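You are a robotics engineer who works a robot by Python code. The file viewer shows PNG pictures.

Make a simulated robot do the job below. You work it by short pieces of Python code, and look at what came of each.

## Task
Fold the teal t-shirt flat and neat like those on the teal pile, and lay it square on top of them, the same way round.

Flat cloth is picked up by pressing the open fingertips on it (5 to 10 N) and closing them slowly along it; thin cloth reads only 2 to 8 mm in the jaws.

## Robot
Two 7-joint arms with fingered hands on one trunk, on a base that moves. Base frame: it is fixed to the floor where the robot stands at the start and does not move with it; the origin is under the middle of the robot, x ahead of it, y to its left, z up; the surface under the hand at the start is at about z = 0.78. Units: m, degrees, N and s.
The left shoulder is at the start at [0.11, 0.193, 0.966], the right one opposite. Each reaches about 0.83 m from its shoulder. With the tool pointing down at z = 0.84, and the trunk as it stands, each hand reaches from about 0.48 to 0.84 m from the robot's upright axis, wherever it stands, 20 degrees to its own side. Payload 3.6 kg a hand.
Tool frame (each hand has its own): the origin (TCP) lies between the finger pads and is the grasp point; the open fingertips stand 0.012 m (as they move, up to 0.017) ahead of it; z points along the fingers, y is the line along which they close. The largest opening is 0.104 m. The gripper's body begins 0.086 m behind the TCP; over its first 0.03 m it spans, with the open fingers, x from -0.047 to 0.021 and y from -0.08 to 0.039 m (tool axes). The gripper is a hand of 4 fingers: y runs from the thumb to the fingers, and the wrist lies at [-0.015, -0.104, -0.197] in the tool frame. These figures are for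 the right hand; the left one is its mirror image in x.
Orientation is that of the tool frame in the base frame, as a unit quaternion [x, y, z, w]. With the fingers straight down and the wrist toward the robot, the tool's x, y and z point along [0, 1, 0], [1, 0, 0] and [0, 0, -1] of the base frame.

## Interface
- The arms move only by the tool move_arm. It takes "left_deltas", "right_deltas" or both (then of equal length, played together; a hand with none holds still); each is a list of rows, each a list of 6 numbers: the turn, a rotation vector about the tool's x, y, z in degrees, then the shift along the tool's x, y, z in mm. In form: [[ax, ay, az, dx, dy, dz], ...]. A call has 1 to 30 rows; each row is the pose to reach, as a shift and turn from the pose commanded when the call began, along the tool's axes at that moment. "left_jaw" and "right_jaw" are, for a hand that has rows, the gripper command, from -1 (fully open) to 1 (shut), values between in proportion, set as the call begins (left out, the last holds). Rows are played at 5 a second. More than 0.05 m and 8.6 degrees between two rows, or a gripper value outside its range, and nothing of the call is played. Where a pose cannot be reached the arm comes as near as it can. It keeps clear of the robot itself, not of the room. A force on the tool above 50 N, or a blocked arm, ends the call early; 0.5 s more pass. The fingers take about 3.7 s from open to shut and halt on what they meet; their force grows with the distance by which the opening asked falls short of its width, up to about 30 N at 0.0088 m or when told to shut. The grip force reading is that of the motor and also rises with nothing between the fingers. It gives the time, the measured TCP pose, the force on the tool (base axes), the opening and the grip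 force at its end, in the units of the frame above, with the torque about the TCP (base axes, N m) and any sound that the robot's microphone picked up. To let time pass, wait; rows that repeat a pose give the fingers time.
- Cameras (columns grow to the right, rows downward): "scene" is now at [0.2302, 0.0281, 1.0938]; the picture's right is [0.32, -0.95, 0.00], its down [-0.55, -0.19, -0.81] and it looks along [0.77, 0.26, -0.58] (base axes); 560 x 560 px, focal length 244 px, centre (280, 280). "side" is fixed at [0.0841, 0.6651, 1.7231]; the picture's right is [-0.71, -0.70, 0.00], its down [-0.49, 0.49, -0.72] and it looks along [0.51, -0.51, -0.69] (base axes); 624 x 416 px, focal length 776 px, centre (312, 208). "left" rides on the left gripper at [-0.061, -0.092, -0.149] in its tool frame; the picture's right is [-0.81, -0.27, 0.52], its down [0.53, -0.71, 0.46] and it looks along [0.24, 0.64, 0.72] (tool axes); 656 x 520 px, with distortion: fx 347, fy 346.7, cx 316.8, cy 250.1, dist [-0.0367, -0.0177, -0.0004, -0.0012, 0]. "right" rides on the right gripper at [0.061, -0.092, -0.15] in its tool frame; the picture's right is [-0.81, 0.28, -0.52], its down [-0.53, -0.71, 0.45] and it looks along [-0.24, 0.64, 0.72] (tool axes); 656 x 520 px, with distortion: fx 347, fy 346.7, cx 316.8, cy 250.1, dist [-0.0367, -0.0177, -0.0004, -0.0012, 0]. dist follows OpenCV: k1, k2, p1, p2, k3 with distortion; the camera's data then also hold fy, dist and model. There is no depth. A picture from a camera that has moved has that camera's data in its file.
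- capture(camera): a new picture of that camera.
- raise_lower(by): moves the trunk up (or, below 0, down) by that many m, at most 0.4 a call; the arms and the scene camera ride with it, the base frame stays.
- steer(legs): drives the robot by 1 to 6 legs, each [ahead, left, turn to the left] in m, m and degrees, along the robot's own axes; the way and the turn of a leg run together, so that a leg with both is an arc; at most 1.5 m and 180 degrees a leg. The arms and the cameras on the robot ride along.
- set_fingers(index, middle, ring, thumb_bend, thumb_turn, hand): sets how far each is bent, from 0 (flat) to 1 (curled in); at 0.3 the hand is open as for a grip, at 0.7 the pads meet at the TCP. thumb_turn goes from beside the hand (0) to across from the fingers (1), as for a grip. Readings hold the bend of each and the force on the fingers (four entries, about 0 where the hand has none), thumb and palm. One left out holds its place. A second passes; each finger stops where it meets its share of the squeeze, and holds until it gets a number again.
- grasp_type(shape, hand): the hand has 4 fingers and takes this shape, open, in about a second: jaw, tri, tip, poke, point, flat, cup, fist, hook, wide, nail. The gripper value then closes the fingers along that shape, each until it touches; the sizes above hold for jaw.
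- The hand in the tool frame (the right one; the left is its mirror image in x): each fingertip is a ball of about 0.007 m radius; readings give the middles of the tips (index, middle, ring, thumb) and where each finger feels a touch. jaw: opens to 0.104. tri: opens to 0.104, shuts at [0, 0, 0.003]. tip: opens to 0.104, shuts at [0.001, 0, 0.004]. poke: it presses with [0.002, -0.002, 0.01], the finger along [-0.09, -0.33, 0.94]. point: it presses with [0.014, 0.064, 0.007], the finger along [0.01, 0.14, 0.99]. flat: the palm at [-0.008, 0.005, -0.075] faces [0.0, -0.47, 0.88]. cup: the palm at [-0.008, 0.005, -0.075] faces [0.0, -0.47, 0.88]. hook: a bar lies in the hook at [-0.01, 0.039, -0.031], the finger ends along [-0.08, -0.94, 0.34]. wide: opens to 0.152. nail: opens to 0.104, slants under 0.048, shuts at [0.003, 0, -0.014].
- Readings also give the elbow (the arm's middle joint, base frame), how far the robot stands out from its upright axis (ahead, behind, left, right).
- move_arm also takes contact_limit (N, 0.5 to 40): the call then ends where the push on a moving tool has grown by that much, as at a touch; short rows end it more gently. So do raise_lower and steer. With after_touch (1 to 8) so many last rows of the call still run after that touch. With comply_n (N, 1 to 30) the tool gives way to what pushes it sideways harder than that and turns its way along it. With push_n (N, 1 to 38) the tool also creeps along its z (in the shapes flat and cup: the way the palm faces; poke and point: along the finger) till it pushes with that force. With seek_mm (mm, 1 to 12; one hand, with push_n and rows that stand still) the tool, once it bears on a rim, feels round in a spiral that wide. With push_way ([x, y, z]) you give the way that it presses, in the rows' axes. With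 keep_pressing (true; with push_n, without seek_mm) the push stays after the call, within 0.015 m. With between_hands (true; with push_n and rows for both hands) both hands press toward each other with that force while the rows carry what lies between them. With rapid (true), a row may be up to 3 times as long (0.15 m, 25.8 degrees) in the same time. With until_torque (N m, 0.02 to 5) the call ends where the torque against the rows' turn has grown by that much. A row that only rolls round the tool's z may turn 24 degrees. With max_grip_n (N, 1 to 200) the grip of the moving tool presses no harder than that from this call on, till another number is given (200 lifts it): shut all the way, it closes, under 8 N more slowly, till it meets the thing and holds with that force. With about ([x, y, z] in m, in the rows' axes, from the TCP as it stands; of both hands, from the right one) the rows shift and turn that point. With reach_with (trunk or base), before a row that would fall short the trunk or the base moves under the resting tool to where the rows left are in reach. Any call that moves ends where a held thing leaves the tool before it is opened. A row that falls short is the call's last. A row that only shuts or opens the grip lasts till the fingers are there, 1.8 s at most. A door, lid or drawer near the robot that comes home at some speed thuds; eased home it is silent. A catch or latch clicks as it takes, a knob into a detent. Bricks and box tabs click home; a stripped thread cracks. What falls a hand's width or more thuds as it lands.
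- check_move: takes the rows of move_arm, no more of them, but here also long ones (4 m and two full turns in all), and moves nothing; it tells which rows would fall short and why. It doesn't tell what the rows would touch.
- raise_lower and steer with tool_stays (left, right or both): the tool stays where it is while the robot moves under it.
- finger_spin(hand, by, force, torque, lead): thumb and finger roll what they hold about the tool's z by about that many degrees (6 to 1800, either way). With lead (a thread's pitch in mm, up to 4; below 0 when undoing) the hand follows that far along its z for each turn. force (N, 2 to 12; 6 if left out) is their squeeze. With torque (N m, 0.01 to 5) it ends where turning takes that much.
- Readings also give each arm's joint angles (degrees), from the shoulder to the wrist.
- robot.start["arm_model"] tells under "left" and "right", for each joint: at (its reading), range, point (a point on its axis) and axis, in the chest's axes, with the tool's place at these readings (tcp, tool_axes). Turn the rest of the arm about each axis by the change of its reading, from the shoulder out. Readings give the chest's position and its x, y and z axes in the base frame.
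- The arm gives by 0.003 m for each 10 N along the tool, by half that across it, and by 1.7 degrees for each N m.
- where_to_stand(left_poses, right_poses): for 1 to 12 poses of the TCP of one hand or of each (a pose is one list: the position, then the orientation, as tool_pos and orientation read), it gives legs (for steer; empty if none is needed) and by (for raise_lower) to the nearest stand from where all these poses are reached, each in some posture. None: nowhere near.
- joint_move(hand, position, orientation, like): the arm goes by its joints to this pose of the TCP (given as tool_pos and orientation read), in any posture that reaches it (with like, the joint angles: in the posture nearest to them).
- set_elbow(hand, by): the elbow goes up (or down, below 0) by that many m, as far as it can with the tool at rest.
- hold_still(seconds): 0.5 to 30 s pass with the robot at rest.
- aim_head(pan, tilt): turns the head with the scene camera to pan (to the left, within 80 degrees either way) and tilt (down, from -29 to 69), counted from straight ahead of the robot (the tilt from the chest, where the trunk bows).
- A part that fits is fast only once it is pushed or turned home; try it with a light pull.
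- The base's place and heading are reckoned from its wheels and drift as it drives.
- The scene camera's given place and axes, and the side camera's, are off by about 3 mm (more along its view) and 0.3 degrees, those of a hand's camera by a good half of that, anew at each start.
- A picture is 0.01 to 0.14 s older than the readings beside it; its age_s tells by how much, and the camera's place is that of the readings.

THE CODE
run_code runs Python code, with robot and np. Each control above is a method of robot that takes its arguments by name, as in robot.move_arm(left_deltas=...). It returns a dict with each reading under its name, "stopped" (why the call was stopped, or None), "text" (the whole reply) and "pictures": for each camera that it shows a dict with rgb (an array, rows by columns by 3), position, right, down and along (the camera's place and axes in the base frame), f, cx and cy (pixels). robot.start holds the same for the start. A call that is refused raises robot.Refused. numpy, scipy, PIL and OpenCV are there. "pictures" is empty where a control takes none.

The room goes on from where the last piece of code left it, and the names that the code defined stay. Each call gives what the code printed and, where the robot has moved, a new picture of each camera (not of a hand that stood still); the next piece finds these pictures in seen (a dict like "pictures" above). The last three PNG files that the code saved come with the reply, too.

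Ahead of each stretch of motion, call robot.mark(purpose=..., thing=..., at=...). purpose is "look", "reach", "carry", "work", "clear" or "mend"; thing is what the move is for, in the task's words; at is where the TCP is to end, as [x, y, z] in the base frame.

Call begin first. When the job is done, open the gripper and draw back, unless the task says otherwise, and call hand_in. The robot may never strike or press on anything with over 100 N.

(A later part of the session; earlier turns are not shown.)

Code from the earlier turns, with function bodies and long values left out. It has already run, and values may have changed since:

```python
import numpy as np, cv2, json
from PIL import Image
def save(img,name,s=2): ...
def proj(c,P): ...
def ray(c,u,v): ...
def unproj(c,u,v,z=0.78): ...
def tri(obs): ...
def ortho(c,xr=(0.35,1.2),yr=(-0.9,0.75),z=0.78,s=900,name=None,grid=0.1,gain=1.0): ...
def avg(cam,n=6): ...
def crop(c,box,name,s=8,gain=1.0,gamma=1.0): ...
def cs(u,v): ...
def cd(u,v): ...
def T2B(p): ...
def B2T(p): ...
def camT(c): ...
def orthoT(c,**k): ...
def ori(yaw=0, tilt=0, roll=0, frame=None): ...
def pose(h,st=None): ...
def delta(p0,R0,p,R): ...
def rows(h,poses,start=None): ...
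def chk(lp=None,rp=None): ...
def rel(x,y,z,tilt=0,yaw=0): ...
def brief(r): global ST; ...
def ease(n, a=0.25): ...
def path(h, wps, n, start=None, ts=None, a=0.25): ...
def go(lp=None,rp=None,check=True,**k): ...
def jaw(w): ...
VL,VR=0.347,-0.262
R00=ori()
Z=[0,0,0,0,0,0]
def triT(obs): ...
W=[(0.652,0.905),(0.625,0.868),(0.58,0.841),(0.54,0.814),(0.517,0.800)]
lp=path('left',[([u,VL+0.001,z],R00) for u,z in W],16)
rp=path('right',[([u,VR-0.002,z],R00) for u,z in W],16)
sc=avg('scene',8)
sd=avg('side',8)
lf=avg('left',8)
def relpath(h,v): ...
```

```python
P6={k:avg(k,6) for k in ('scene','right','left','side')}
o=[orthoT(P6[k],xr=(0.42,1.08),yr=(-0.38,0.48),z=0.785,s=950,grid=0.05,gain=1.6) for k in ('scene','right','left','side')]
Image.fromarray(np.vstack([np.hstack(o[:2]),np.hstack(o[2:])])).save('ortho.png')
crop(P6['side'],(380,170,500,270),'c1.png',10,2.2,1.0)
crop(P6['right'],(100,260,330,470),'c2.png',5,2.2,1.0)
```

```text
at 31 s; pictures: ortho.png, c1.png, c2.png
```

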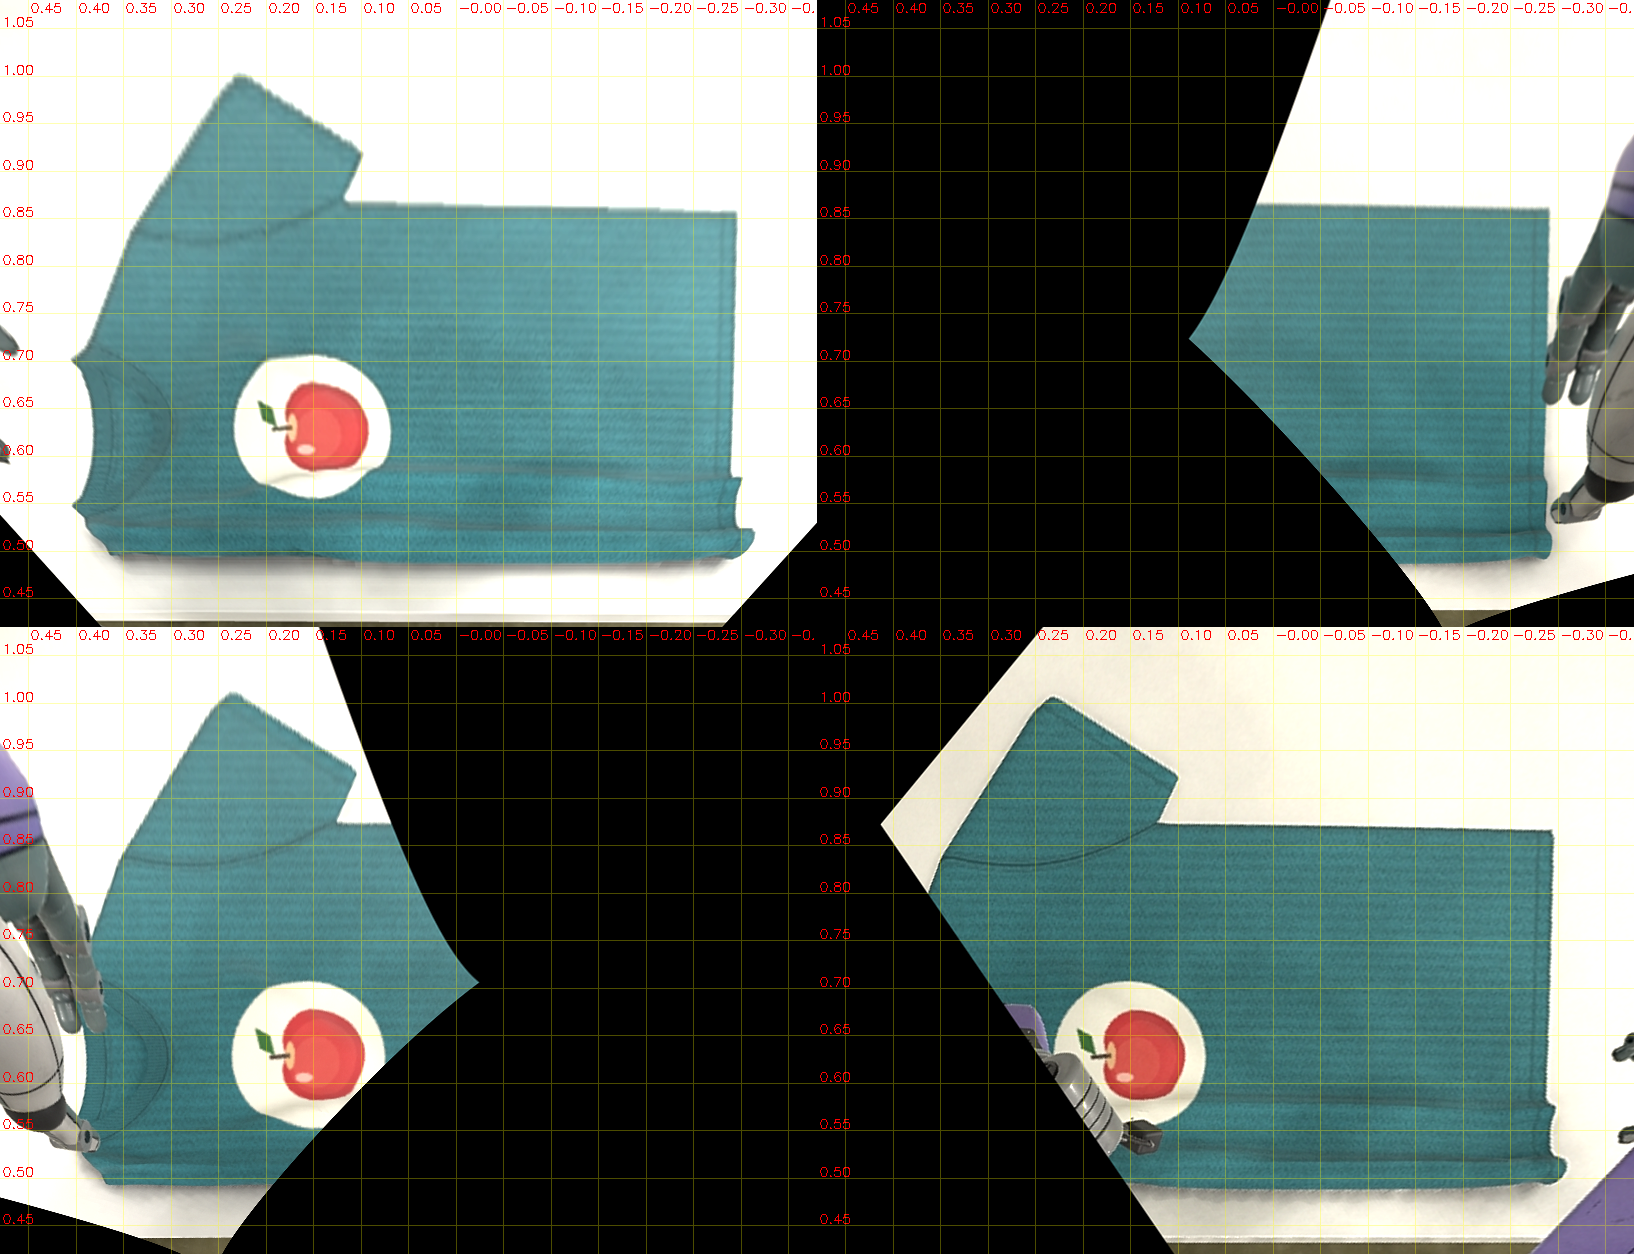

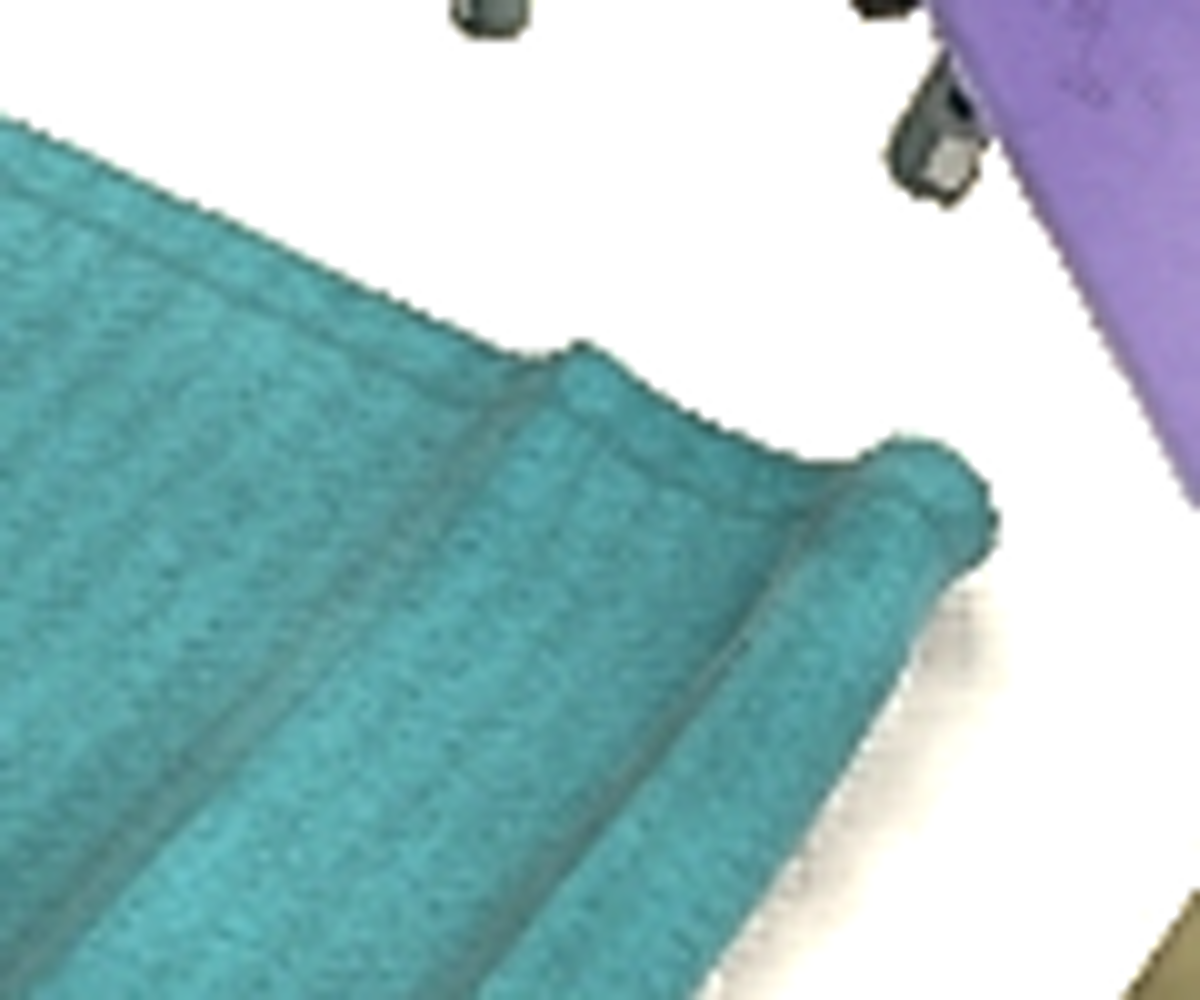

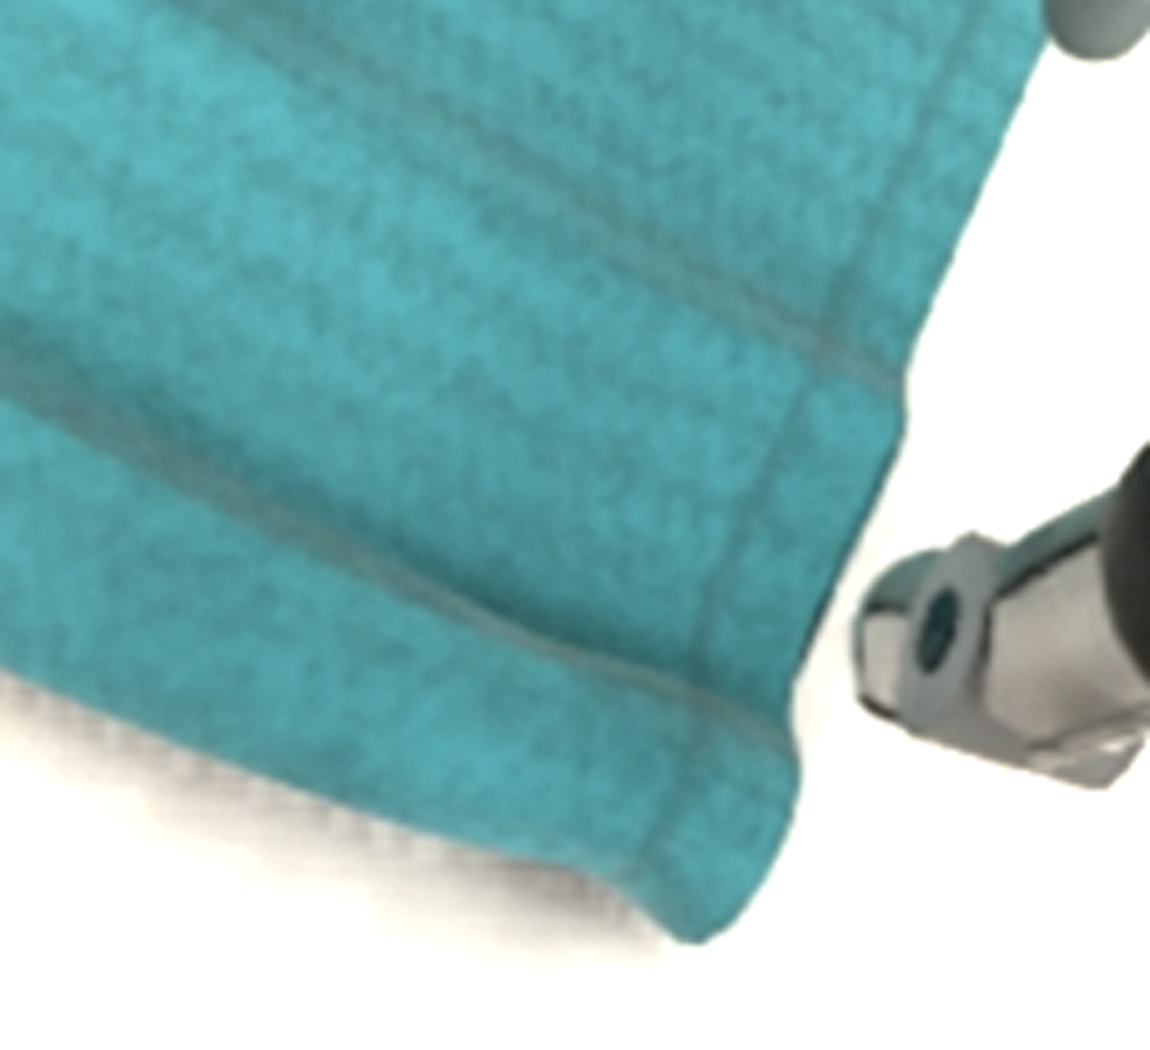

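```python
VL2,VR2=0.331,-0.262; UL2,UR2=0.772,0.765
robot.mark(purpose='reach',thing='teal t-shirt, far side',at=list(T2B([UL2,VL2,0.793])))
lp=path('left',[([0.70,0.336,0.875],R00),([UL2-0.006,VL2,0.835],R00),([UL2,VL2,0.803],R00)],11)
rp=path('right',[([0.695,-0.263,0.875],R00),([UR2-0.006,VR2,0.835],R00),([UR2,VR2,0.803],R00)],11)
r=go(lp,rp)
r=robot.move_arm(left_deltas=[Z]*7,right_deltas=[Z]*7,push_n=7); brief(r)
```

```text
t 34.0 stopped None
left T [0.7721 0.3316 0.8038] zT [-0.  0. -1.] yT [ 1. -0. -0.] F [-0.  -0.1  0.1] w 0.0597 g 0.0 ff [0.1, 0.1, 0.0, 0.1, 0.1, 0.1]
    q [120.1, 48.2, -68.5, 78.3, 63.3, -70.1, 29.0] elbowT [0.405 0.453 0.943]
right T [ 0.7646 -0.2623  0.8038] zT [-0.  0. -1.] yT [ 1. -0. -0.] F [ 0.1 -0.1  0. ] w 0.0598 g 0.1 ff [0.1, 0.0, 0.1, 0.1, 0.1, 0.1]
    q [122.6, 51.7, -73.0, 78.7, 67.0, -67.3, 27.7] elbowT [ 0.392 -0.374  0.952]
baseT [0.067 0.043] 0.2 chest [0.163 0.047 0.982]
  >> left joints allow a turn about the tool's z of: [60.0, -100.0]
  >> right joints allow a turn about the tool's z of: [100.0, -60.0]
t 35.9 stopped None
left T [0.7724 0.3311 0.7932] zT [ 0.01  0.   -1.  ] yT [ 1.   -0.    0.01] F [0.5 0.  7.4] w 0.0593 g 0.2 ff [0.0, 0.0, 0.1, 0.0, 0.0, 0.1]
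    q [118.6, 48.3, -68.5, 78.6, 62.3, -68.5, 29.6] elbowT [0.405 0.454 0.937]
right T [ 0.7645 -0.2622  0.7932] zT [ 0.01  0.   -1.  ] yT [ 1.   -0.    0.01] F [-0.8  0.   7.3] w 0.0612 g 0.1 ff [0.0, 0.0, 0.1, 0.0, 0.0, 0.0]
    q [121.1, 51.9, -73.0, 79.0, 66.1, -65.7, 28.2] elbowT [ 0.391 -0.375  0.947]
baseT [0.067 0.043] 0.2 chest [0.162 0.047 0.983]
  >> left joints allow a turn about the tool's z of: [60.0, -100.0]
  >> right joints allow a turn about the tool's z of: [100.0, -60.0]
at 36 s; pictures: scene, right, left, side
```

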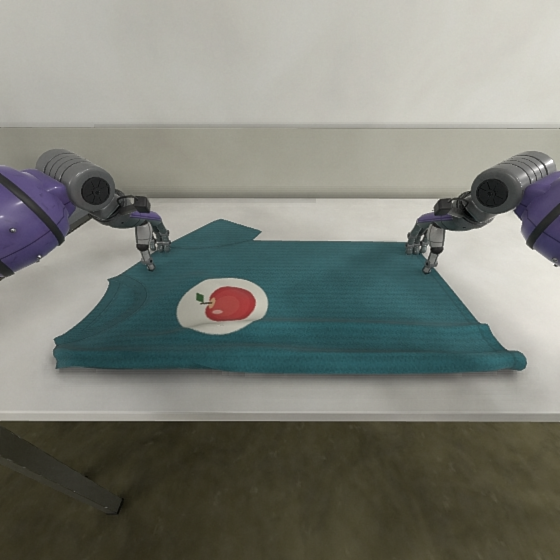

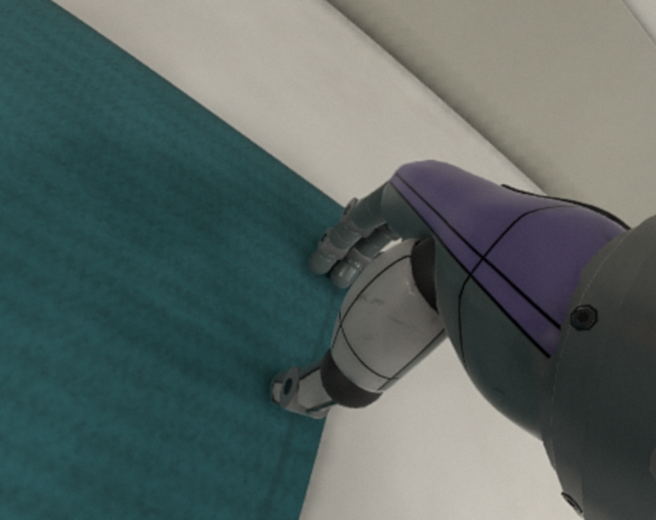

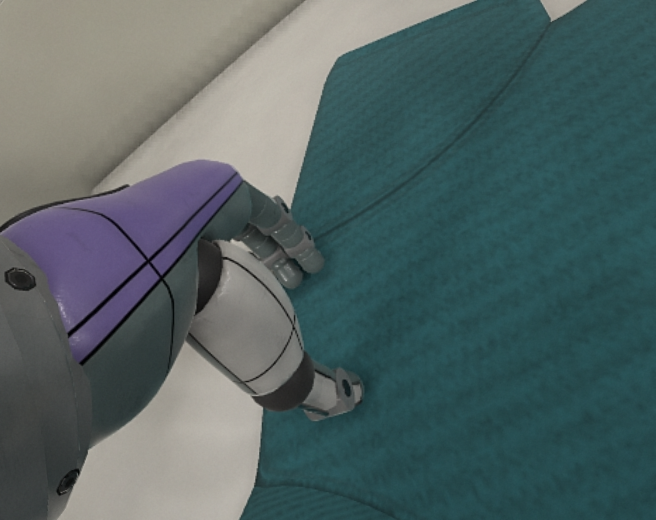

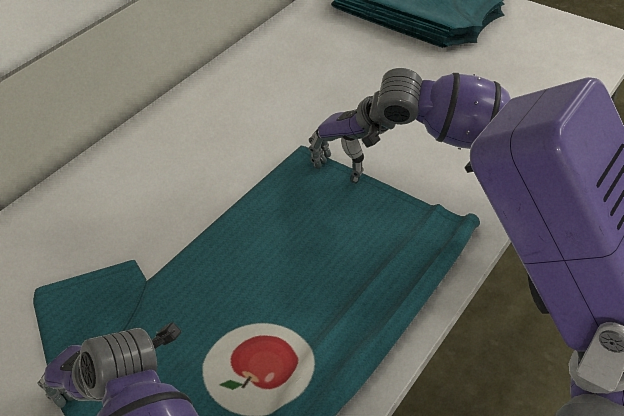

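```python
robot.mark(purpose='work',thing='teal t-shirt, far side: pinch the fold line',at=list(T2B([UL2-0.025,VL2,0.793])))
rw=[[0,0,0,0,-25*min(1,(i+1)/11),0] for i in range(13)]
r=robot.move_arm(left_deltas=rw,right_deltas=rw,push_n=7,left_jaw=1,right_jaw=1); brief(r)
print(r['left_fingertips'],r['right_fingertips'])
```

```text
t 39.0 stopped None
left T [0.7474 0.3308 0.7945] zT [ 0.01 -0.   -1.  ] yT [ 1.   -0.    0.01] F [ 0.4 -1.2  8.6] w 0.0 g 29.6 ff [0.1, 0.0, 0.0, 0.0, 0.0, 0.0]
    q [117.3, 52.5, -67.8, 86.5, 62.0, -70.1, 33.1] elbowT [0.387 0.47  0.936]
right T [ 0.7396 -0.2622  0.7944] zT [ 0.  0. -1.] yT [ 1. -0.  0.] F [ 0.6 -0.1  7.3] w 0.0 g 29.5 ff [0.1, 0.0, 0.1, 0.0, 0.0, 0.0]
    q [120.1, 56.2, -72.3, 86.7, 65.5, -67.1, 31.6] elbowT [ 0.373 -0.39   0.946]
baseT [0.067 0.043] 0.2 chest [0.162 0.046 0.983]
  >> left joints allow a turn about the tool's z of: [80.0, -110.0]
  >> right joints allow a turn about the tool's z of: [120.0, -80.0]
[[-0.0062, 0.0038, 0.0044], [0.0109, 0.0035, 0.0043], [0.0279, 0.0002, 0.0008], [0.0016, -0.0139, 0.0046]] [[0.0055, 0.0046, 0.0049], [-0.01, 0.004, 0.0047], [-0.0279, -0.0001, 0.0013], [0.0, -0.012, 0.0031]]
at 39 s; pictures: scene, right, left, side
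```

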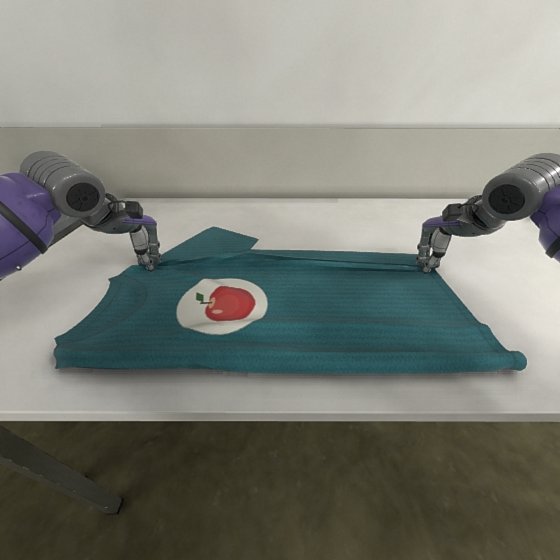

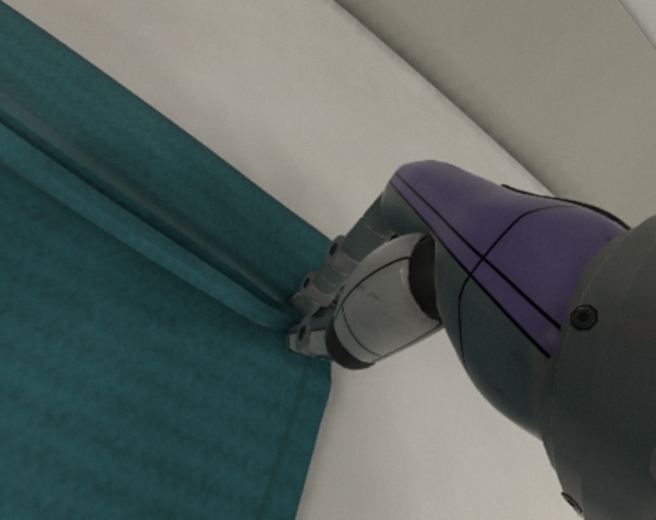

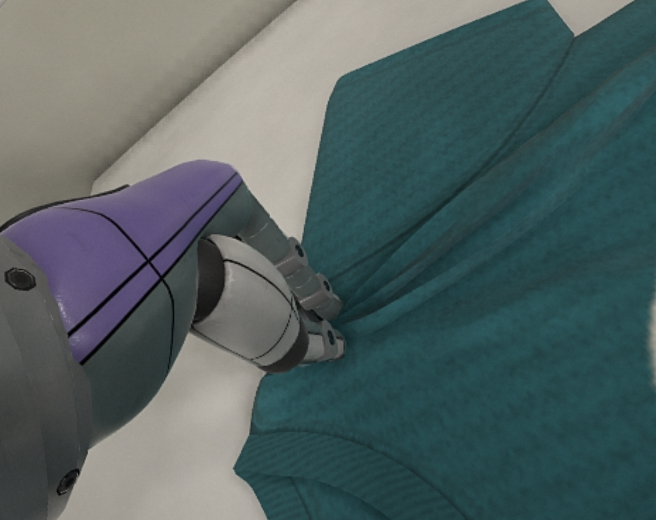

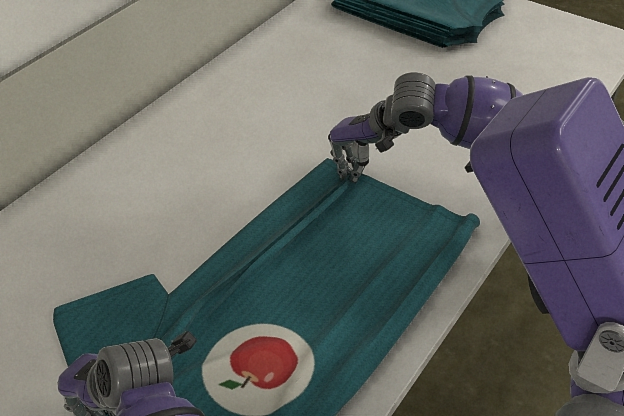

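```python
robot.mark(purpose='work',thing='teal t-shirt: fold the far side under',at=list(T2B([0.49,VL2,1.02])))
lp=path('left',[([0.712,VL2+0.001,0.868],R00)],7)
rp=path('right',[([0.705,VR2-0.001,0.868],R00)],7)
r=go(lp,rp)
```

```text
t 41.1 stopped None
left T [0.7115 0.3325 0.8635] zT [ 0.  0. -1.] yT [ 1. -0.  0.] F [-0.2 -1.1 -0.4] w 0.0 g 30.0 ff [0.0, 0.0, 0.1, 0.0, 0.1, 0.0]
    q [122.6, 56.4, -63.5, 94.2, 66.2, -80.4, 34.2] elbowT [0.374 0.484 0.959]
right T [ 0.7055 -0.2632  0.8625] zT [-0.   -0.01 -1.  ] yT [ 1.  0. -0.] F [ 0.2  0.8 -0.3] w 0.0 g 30.1 ff [0.0, 0.0, 0.0, 0.0, 0.0, 0.0]
    q [125.6, 60.0, -68.0, 94.0, 69.3, -77.4, 31.9] elbowT [ 0.358 -0.403  0.968]
baseT [0.067 0.043] 0.2 chest [0.163 0.047 0.982]
  >> left joints allow a turn about the tool's z of: [90.0, -130.0]
  >> right joints allow a turn about the tool's z of: [130.0, -90.0]
at 41 s; pictures: scene, right, left, side
```

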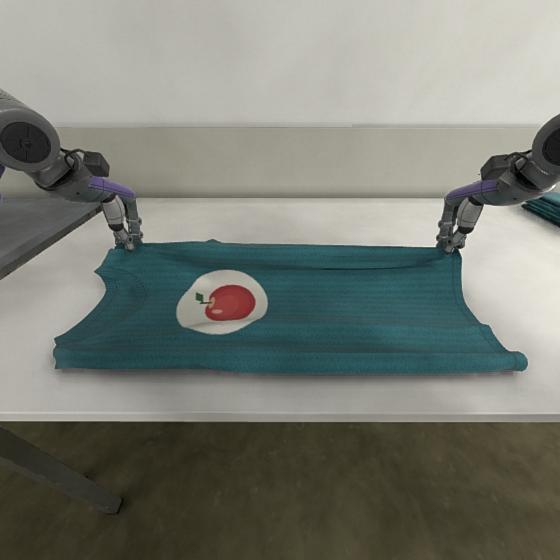

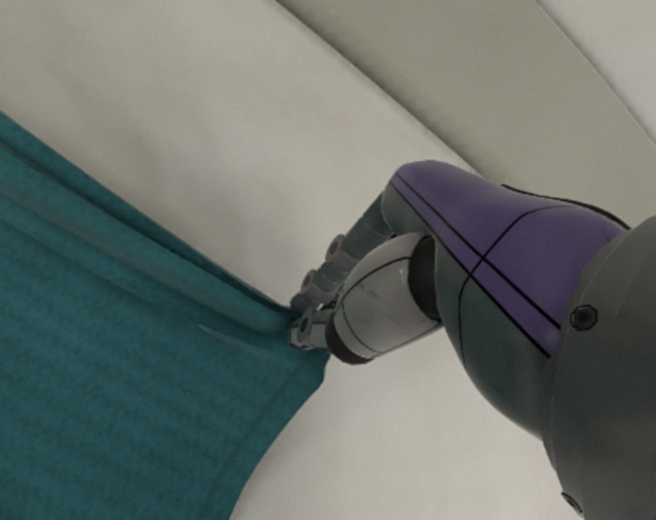

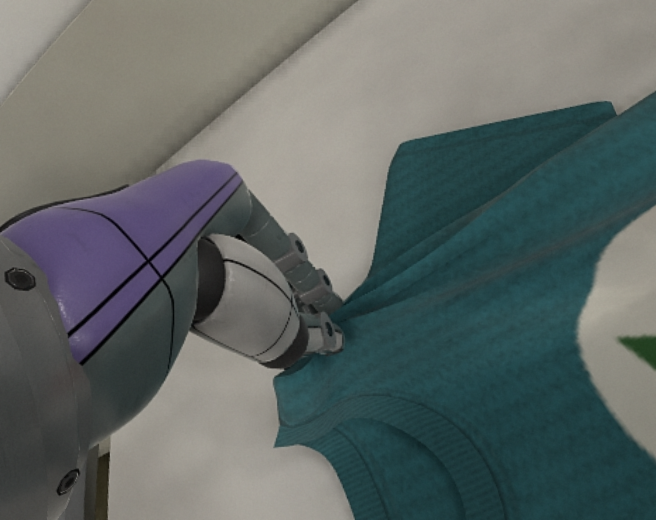

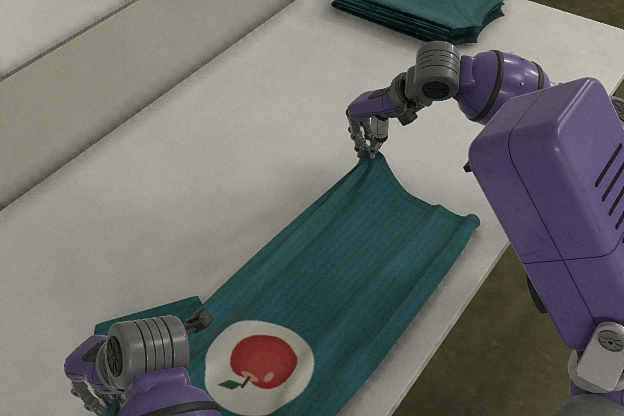

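```python
W=[(0.680,0.932),(0.622,0.992),(0.558,1.021),(0.492,1.028)]
lp=path('left',[([u+0.003,VL2+0.002,z],R00) for u,z in W],17)
rp=path('right',[([u-0.003,VR2-0.002,z],R00) for u,z in W],17)
r=go(lp,rp)
```

```text
t 45.6 stopped None
left T [0.4959 0.3324 1.0282] zT [-0.01  0.   -1.  ] yT [ 1.    0.01 -0.01] F [-0.1 -1.3 -0.3] w 0.0 g 29.9 ff [0.1, 0.1, 0.1, 0.0, 0.0, 0.0]
    q [143.2, 70.3, -48.0, 120.3, 93.5, -111.6, 48.2] elbowT [0.296 0.526 1.021]
right T [ 0.4893 -0.2641  1.0282] zT [ 0. -0. -1.] yT [1. 0. 0.] F [ 0.1  0.7 -0.4] w 0.0 g 30.5 ff [0.0, 0.1, 0.2, 0.0, 0.1, 0.1]
    q [145.7, 75.7, -51.1, 119.4, 95.1, -108.6, 42.6] elbowT [ 0.267 -0.443  1.017]
baseT [0.067 0.043] 0.2 chest [0.162 0.047 0.985]
  >> left joints allow a turn about the tool's z of: [110.0, -20.0]
  >> right joints allow a turn about the tool's z of: [20.0, -100.0]
at 46 s; pictures: scene, right, left, side
```

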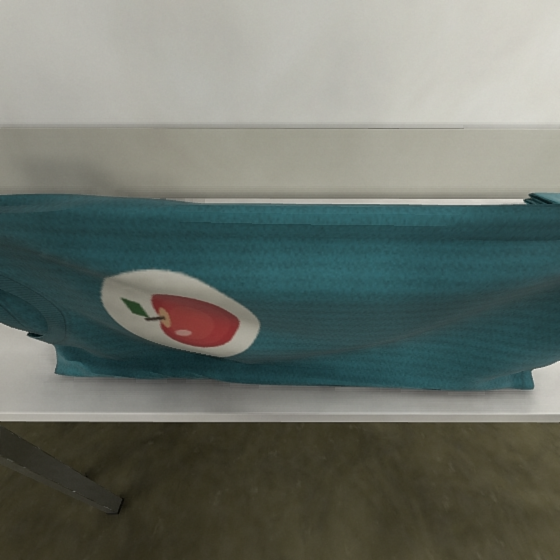

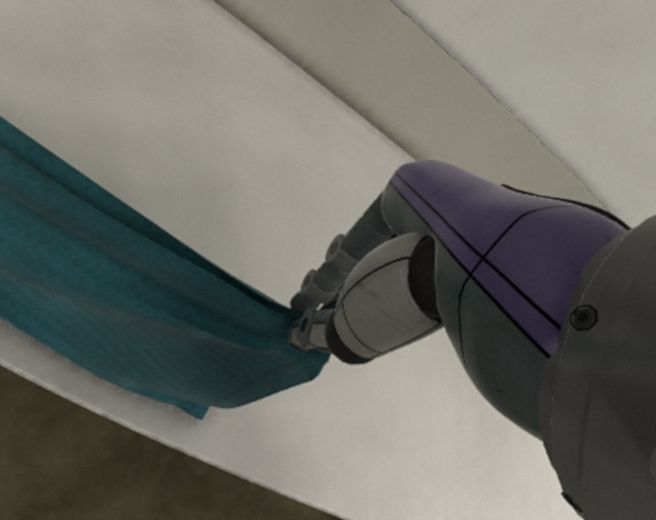

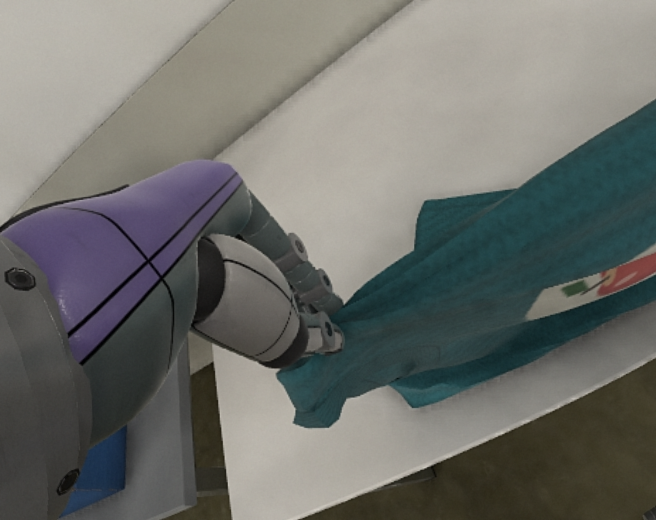

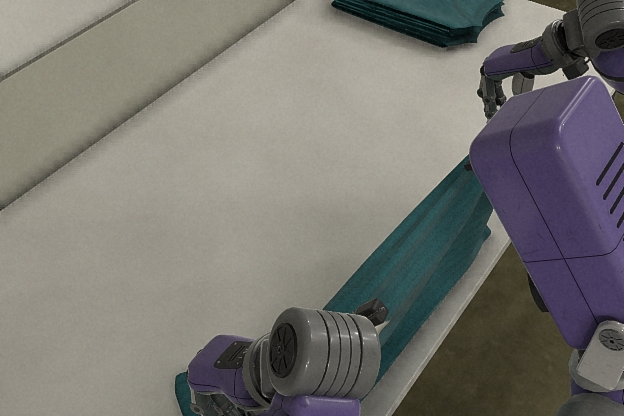

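```python
P7={k:avg(k,6) for k in ('scene','right','left','side')}
print('first sleeve tip',B2T(unproj(P7['left'],425,200,0.783)),B2T(unproj(P7['side'],177,374,0.783)))
print('crease ends',B2T(unproj(P7['scene'],56,374,0.785)),B2T(unproj(P7['scene'],533,389,0.785)),B2T(unproj(P7['scene'],300,386,0.785)))
for k in ('left','side'):
    print(k,proj(P7[k],[T2B([0.52,0.235,0.81]),T2B([0.52,0.11,0.88]),T2B([0.72,0.24,0.783])]))
crop(P7['left'],(260,80,656,450),'c1.png',3.5,2.2,1.0)
crop(P7['side'],(150,130,520,416),'c2.png',3.5,2.2,1.0)
```

```text
first sleeve tip [0.7194 0.2315 0.783 ] [0.7182 0.2254 0.783 ]
crease ends [0.4876 0.3576 0.785 ] [ 0.4651 -0.2881  0.785 ] [0.4697 0.0194 0.785 ]
left [[509.253  315.9969]
 [646.8592 206.4181]
 [419.4527 203.1978]]
side [[285.2454 440.6336]
 [339.1322 342.7863]
 [169.1406 380.5684]]
at 47 s; pictures: c1.png, c2.png
```

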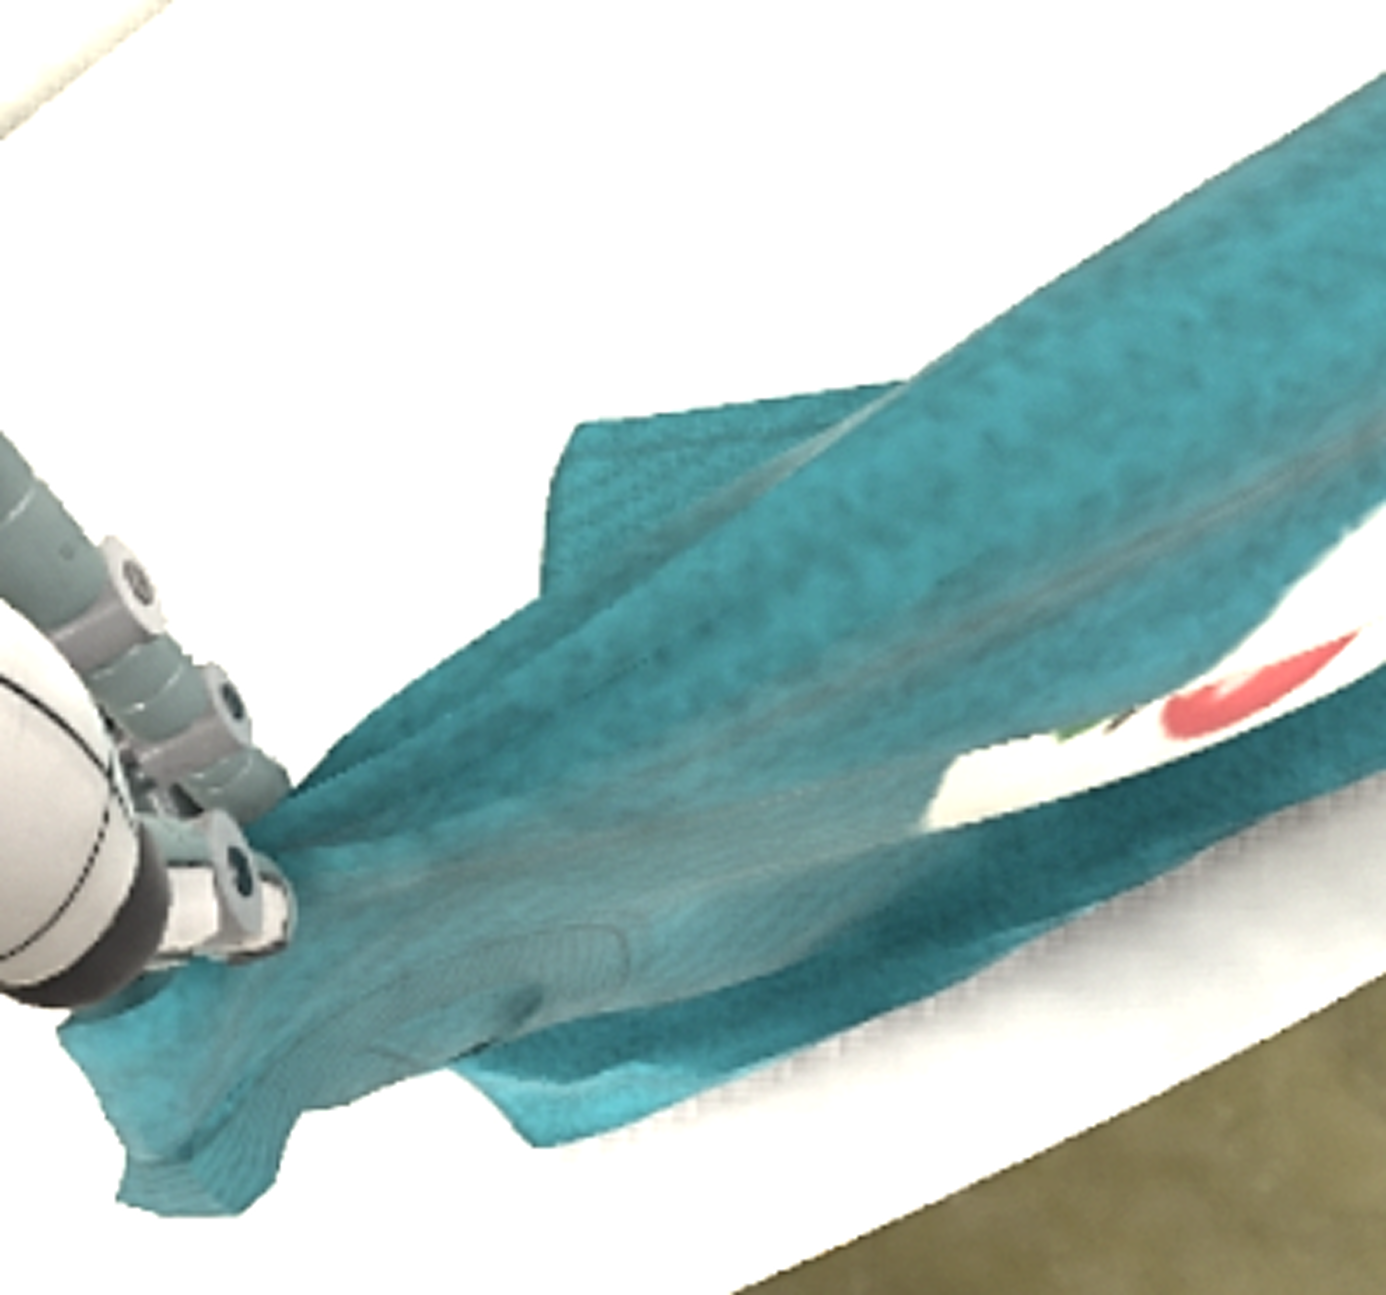

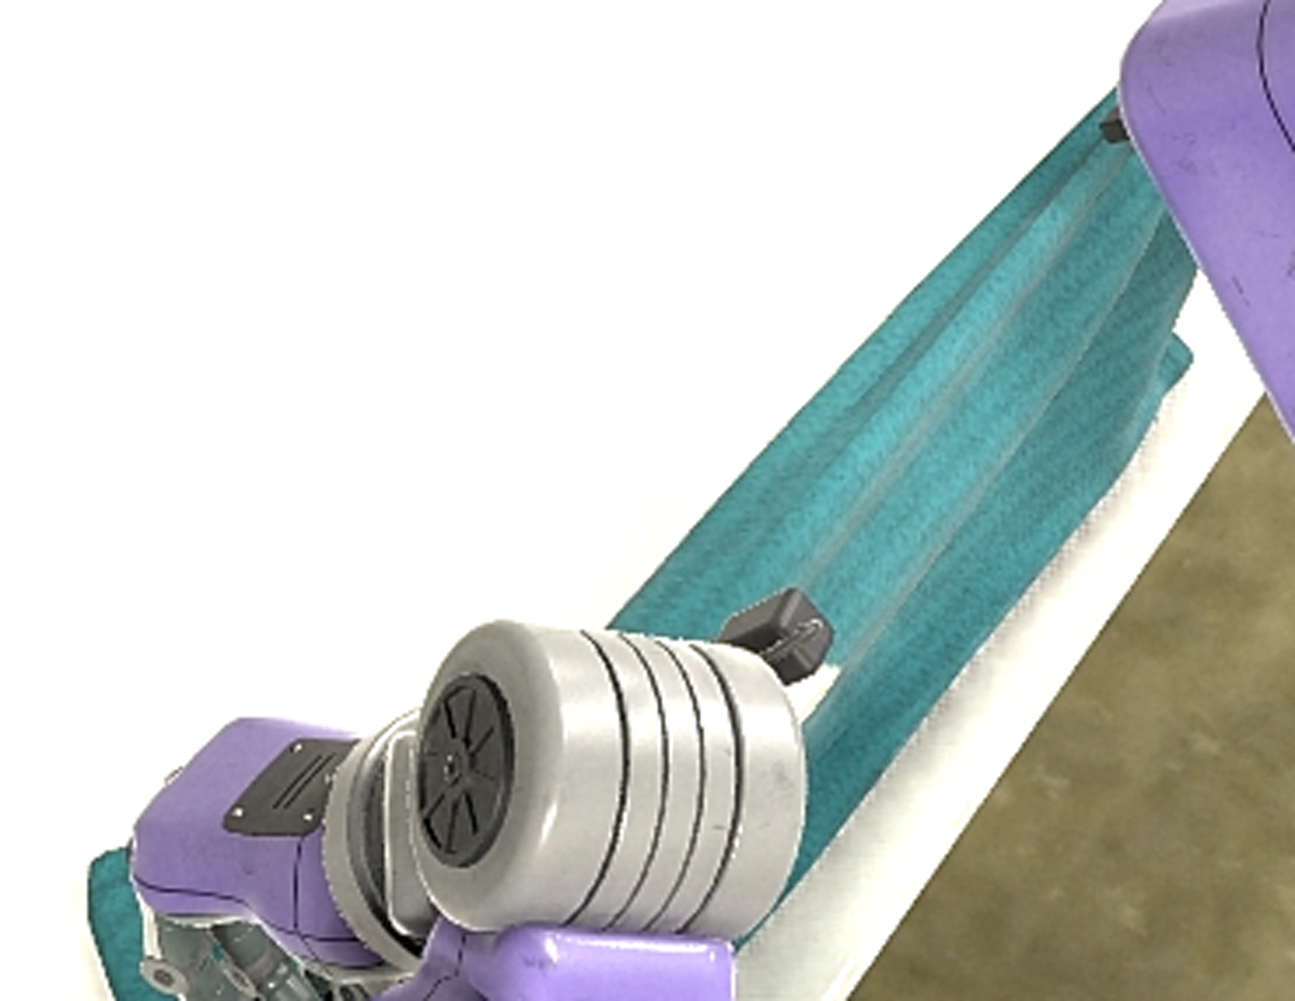

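```python
robot.mark(purpose='work',thing='teal t-shirt: fold the far side under',at=list(T2B([0.747,VL2,0.80])))
W=[(0.494,1.013),(0.513,0.997),(0.558,0.958),(0.595,0.915),(0.630,0.866),(0.68,0.836),(0.72,0.812),(0.744,0.800)]
lp=path('left',[([u+0.004,VL2+0.002,z],R00) for u,z in W],26,a=0.15)
rp=path('right',[([u-0.004,VR2-0.002,z],R00) for u,z in W],26,a=0.15)
r=go(lp,rp)
```

```text
t 52.2 stopped None
left T [0.7487 0.3308 0.8014] zT [ 0.  0. -1.] yT [ 1. -0.  0.] F [-1.1 -1.   1.9] w 0.0 g 30.5 ff [0.0, 0.0, 0.0, 0.0, 0.0, 0.0]
    q [117.9, 52.1, -67.2, 85.9, 62.3, -71.2, 32.5] elbowT [0.389 0.469 0.938]
right T [ 0.7388 -0.2645  0.8001] zT [-0.  0. -1.] yT [ 1.   -0.01 -0.  ] F [-0.7  0.4  2.1] w 0.0 g 30.0 ff [0.1, 0.1, 0.0, 0.1, 0.0, 0.0]
    q [121.9, 56.6, -73.8, 86.5, 66.9, -67.4, 31.3] elbowT [ 0.372 -0.391  0.952]
baseT [0.067 0.043] 0.2 chest [0.162 0.047 0.983]
  >> left joints allow a turn about the tool's z of: [80.0, -110.0]
  >> right joints allow a turn about the tool's z of: [110.0, -80.0]
at 52 s; pictures: scene, right, left, side
```

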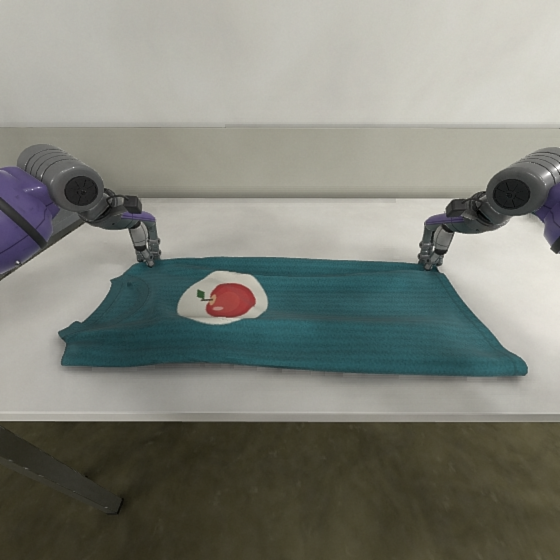

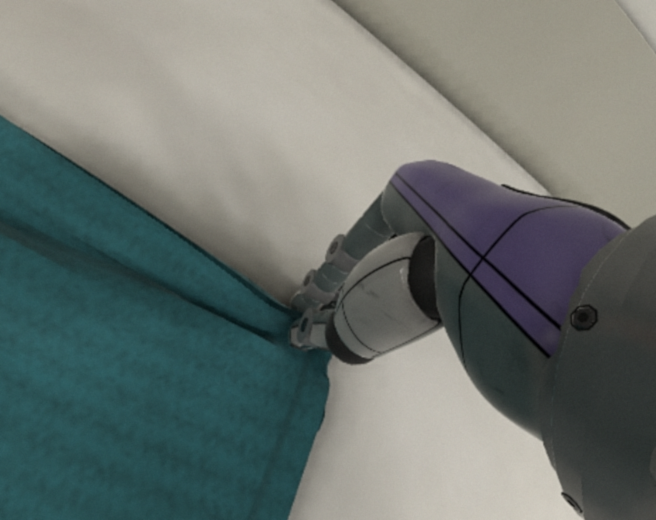

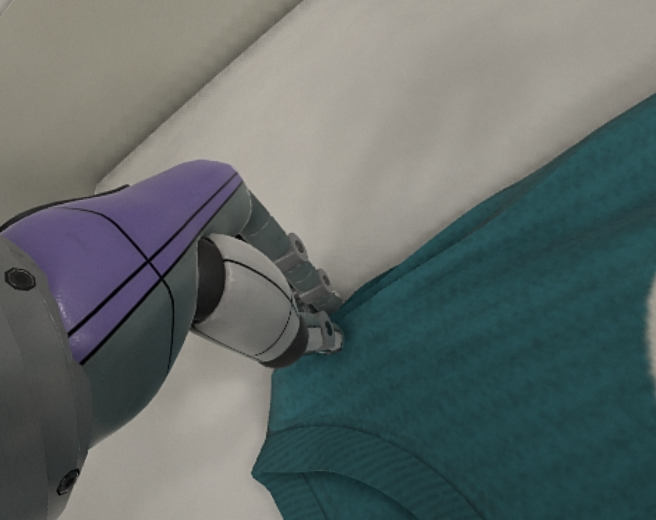

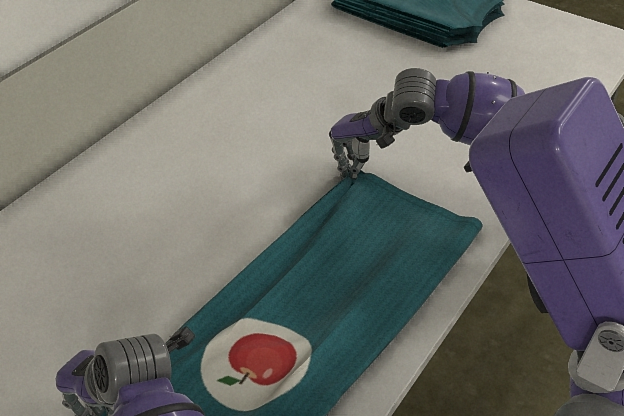

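```python
def look4(xr=(0.42,0.88),yr=(-0.38,0.48),z=0.79,s=950,n=6):
    P={k:avg(k,n) for k in ('scene','right','left','side')}
    o=[orthoT(P[k],xr=xr,yr=yr,z=z,s=s,grid=0.05,gain=1.6) for k in ('scene','right','left','side')]
    Image.fromarray(np.vstack([np.hstack(o[:2]),np.hstack(o[2:])])).save('ortho.png'); return P
P8=look4()
crop(P8['scene'],(40,230,340,390),'c1.png',5,1.5,1.0)
crop(P8['side'],(160,160,500,416),'c2.png',4,2.2,1.0)
```

```text
at 52 s; pictures: ortho.png, c1.png, c2.png
```

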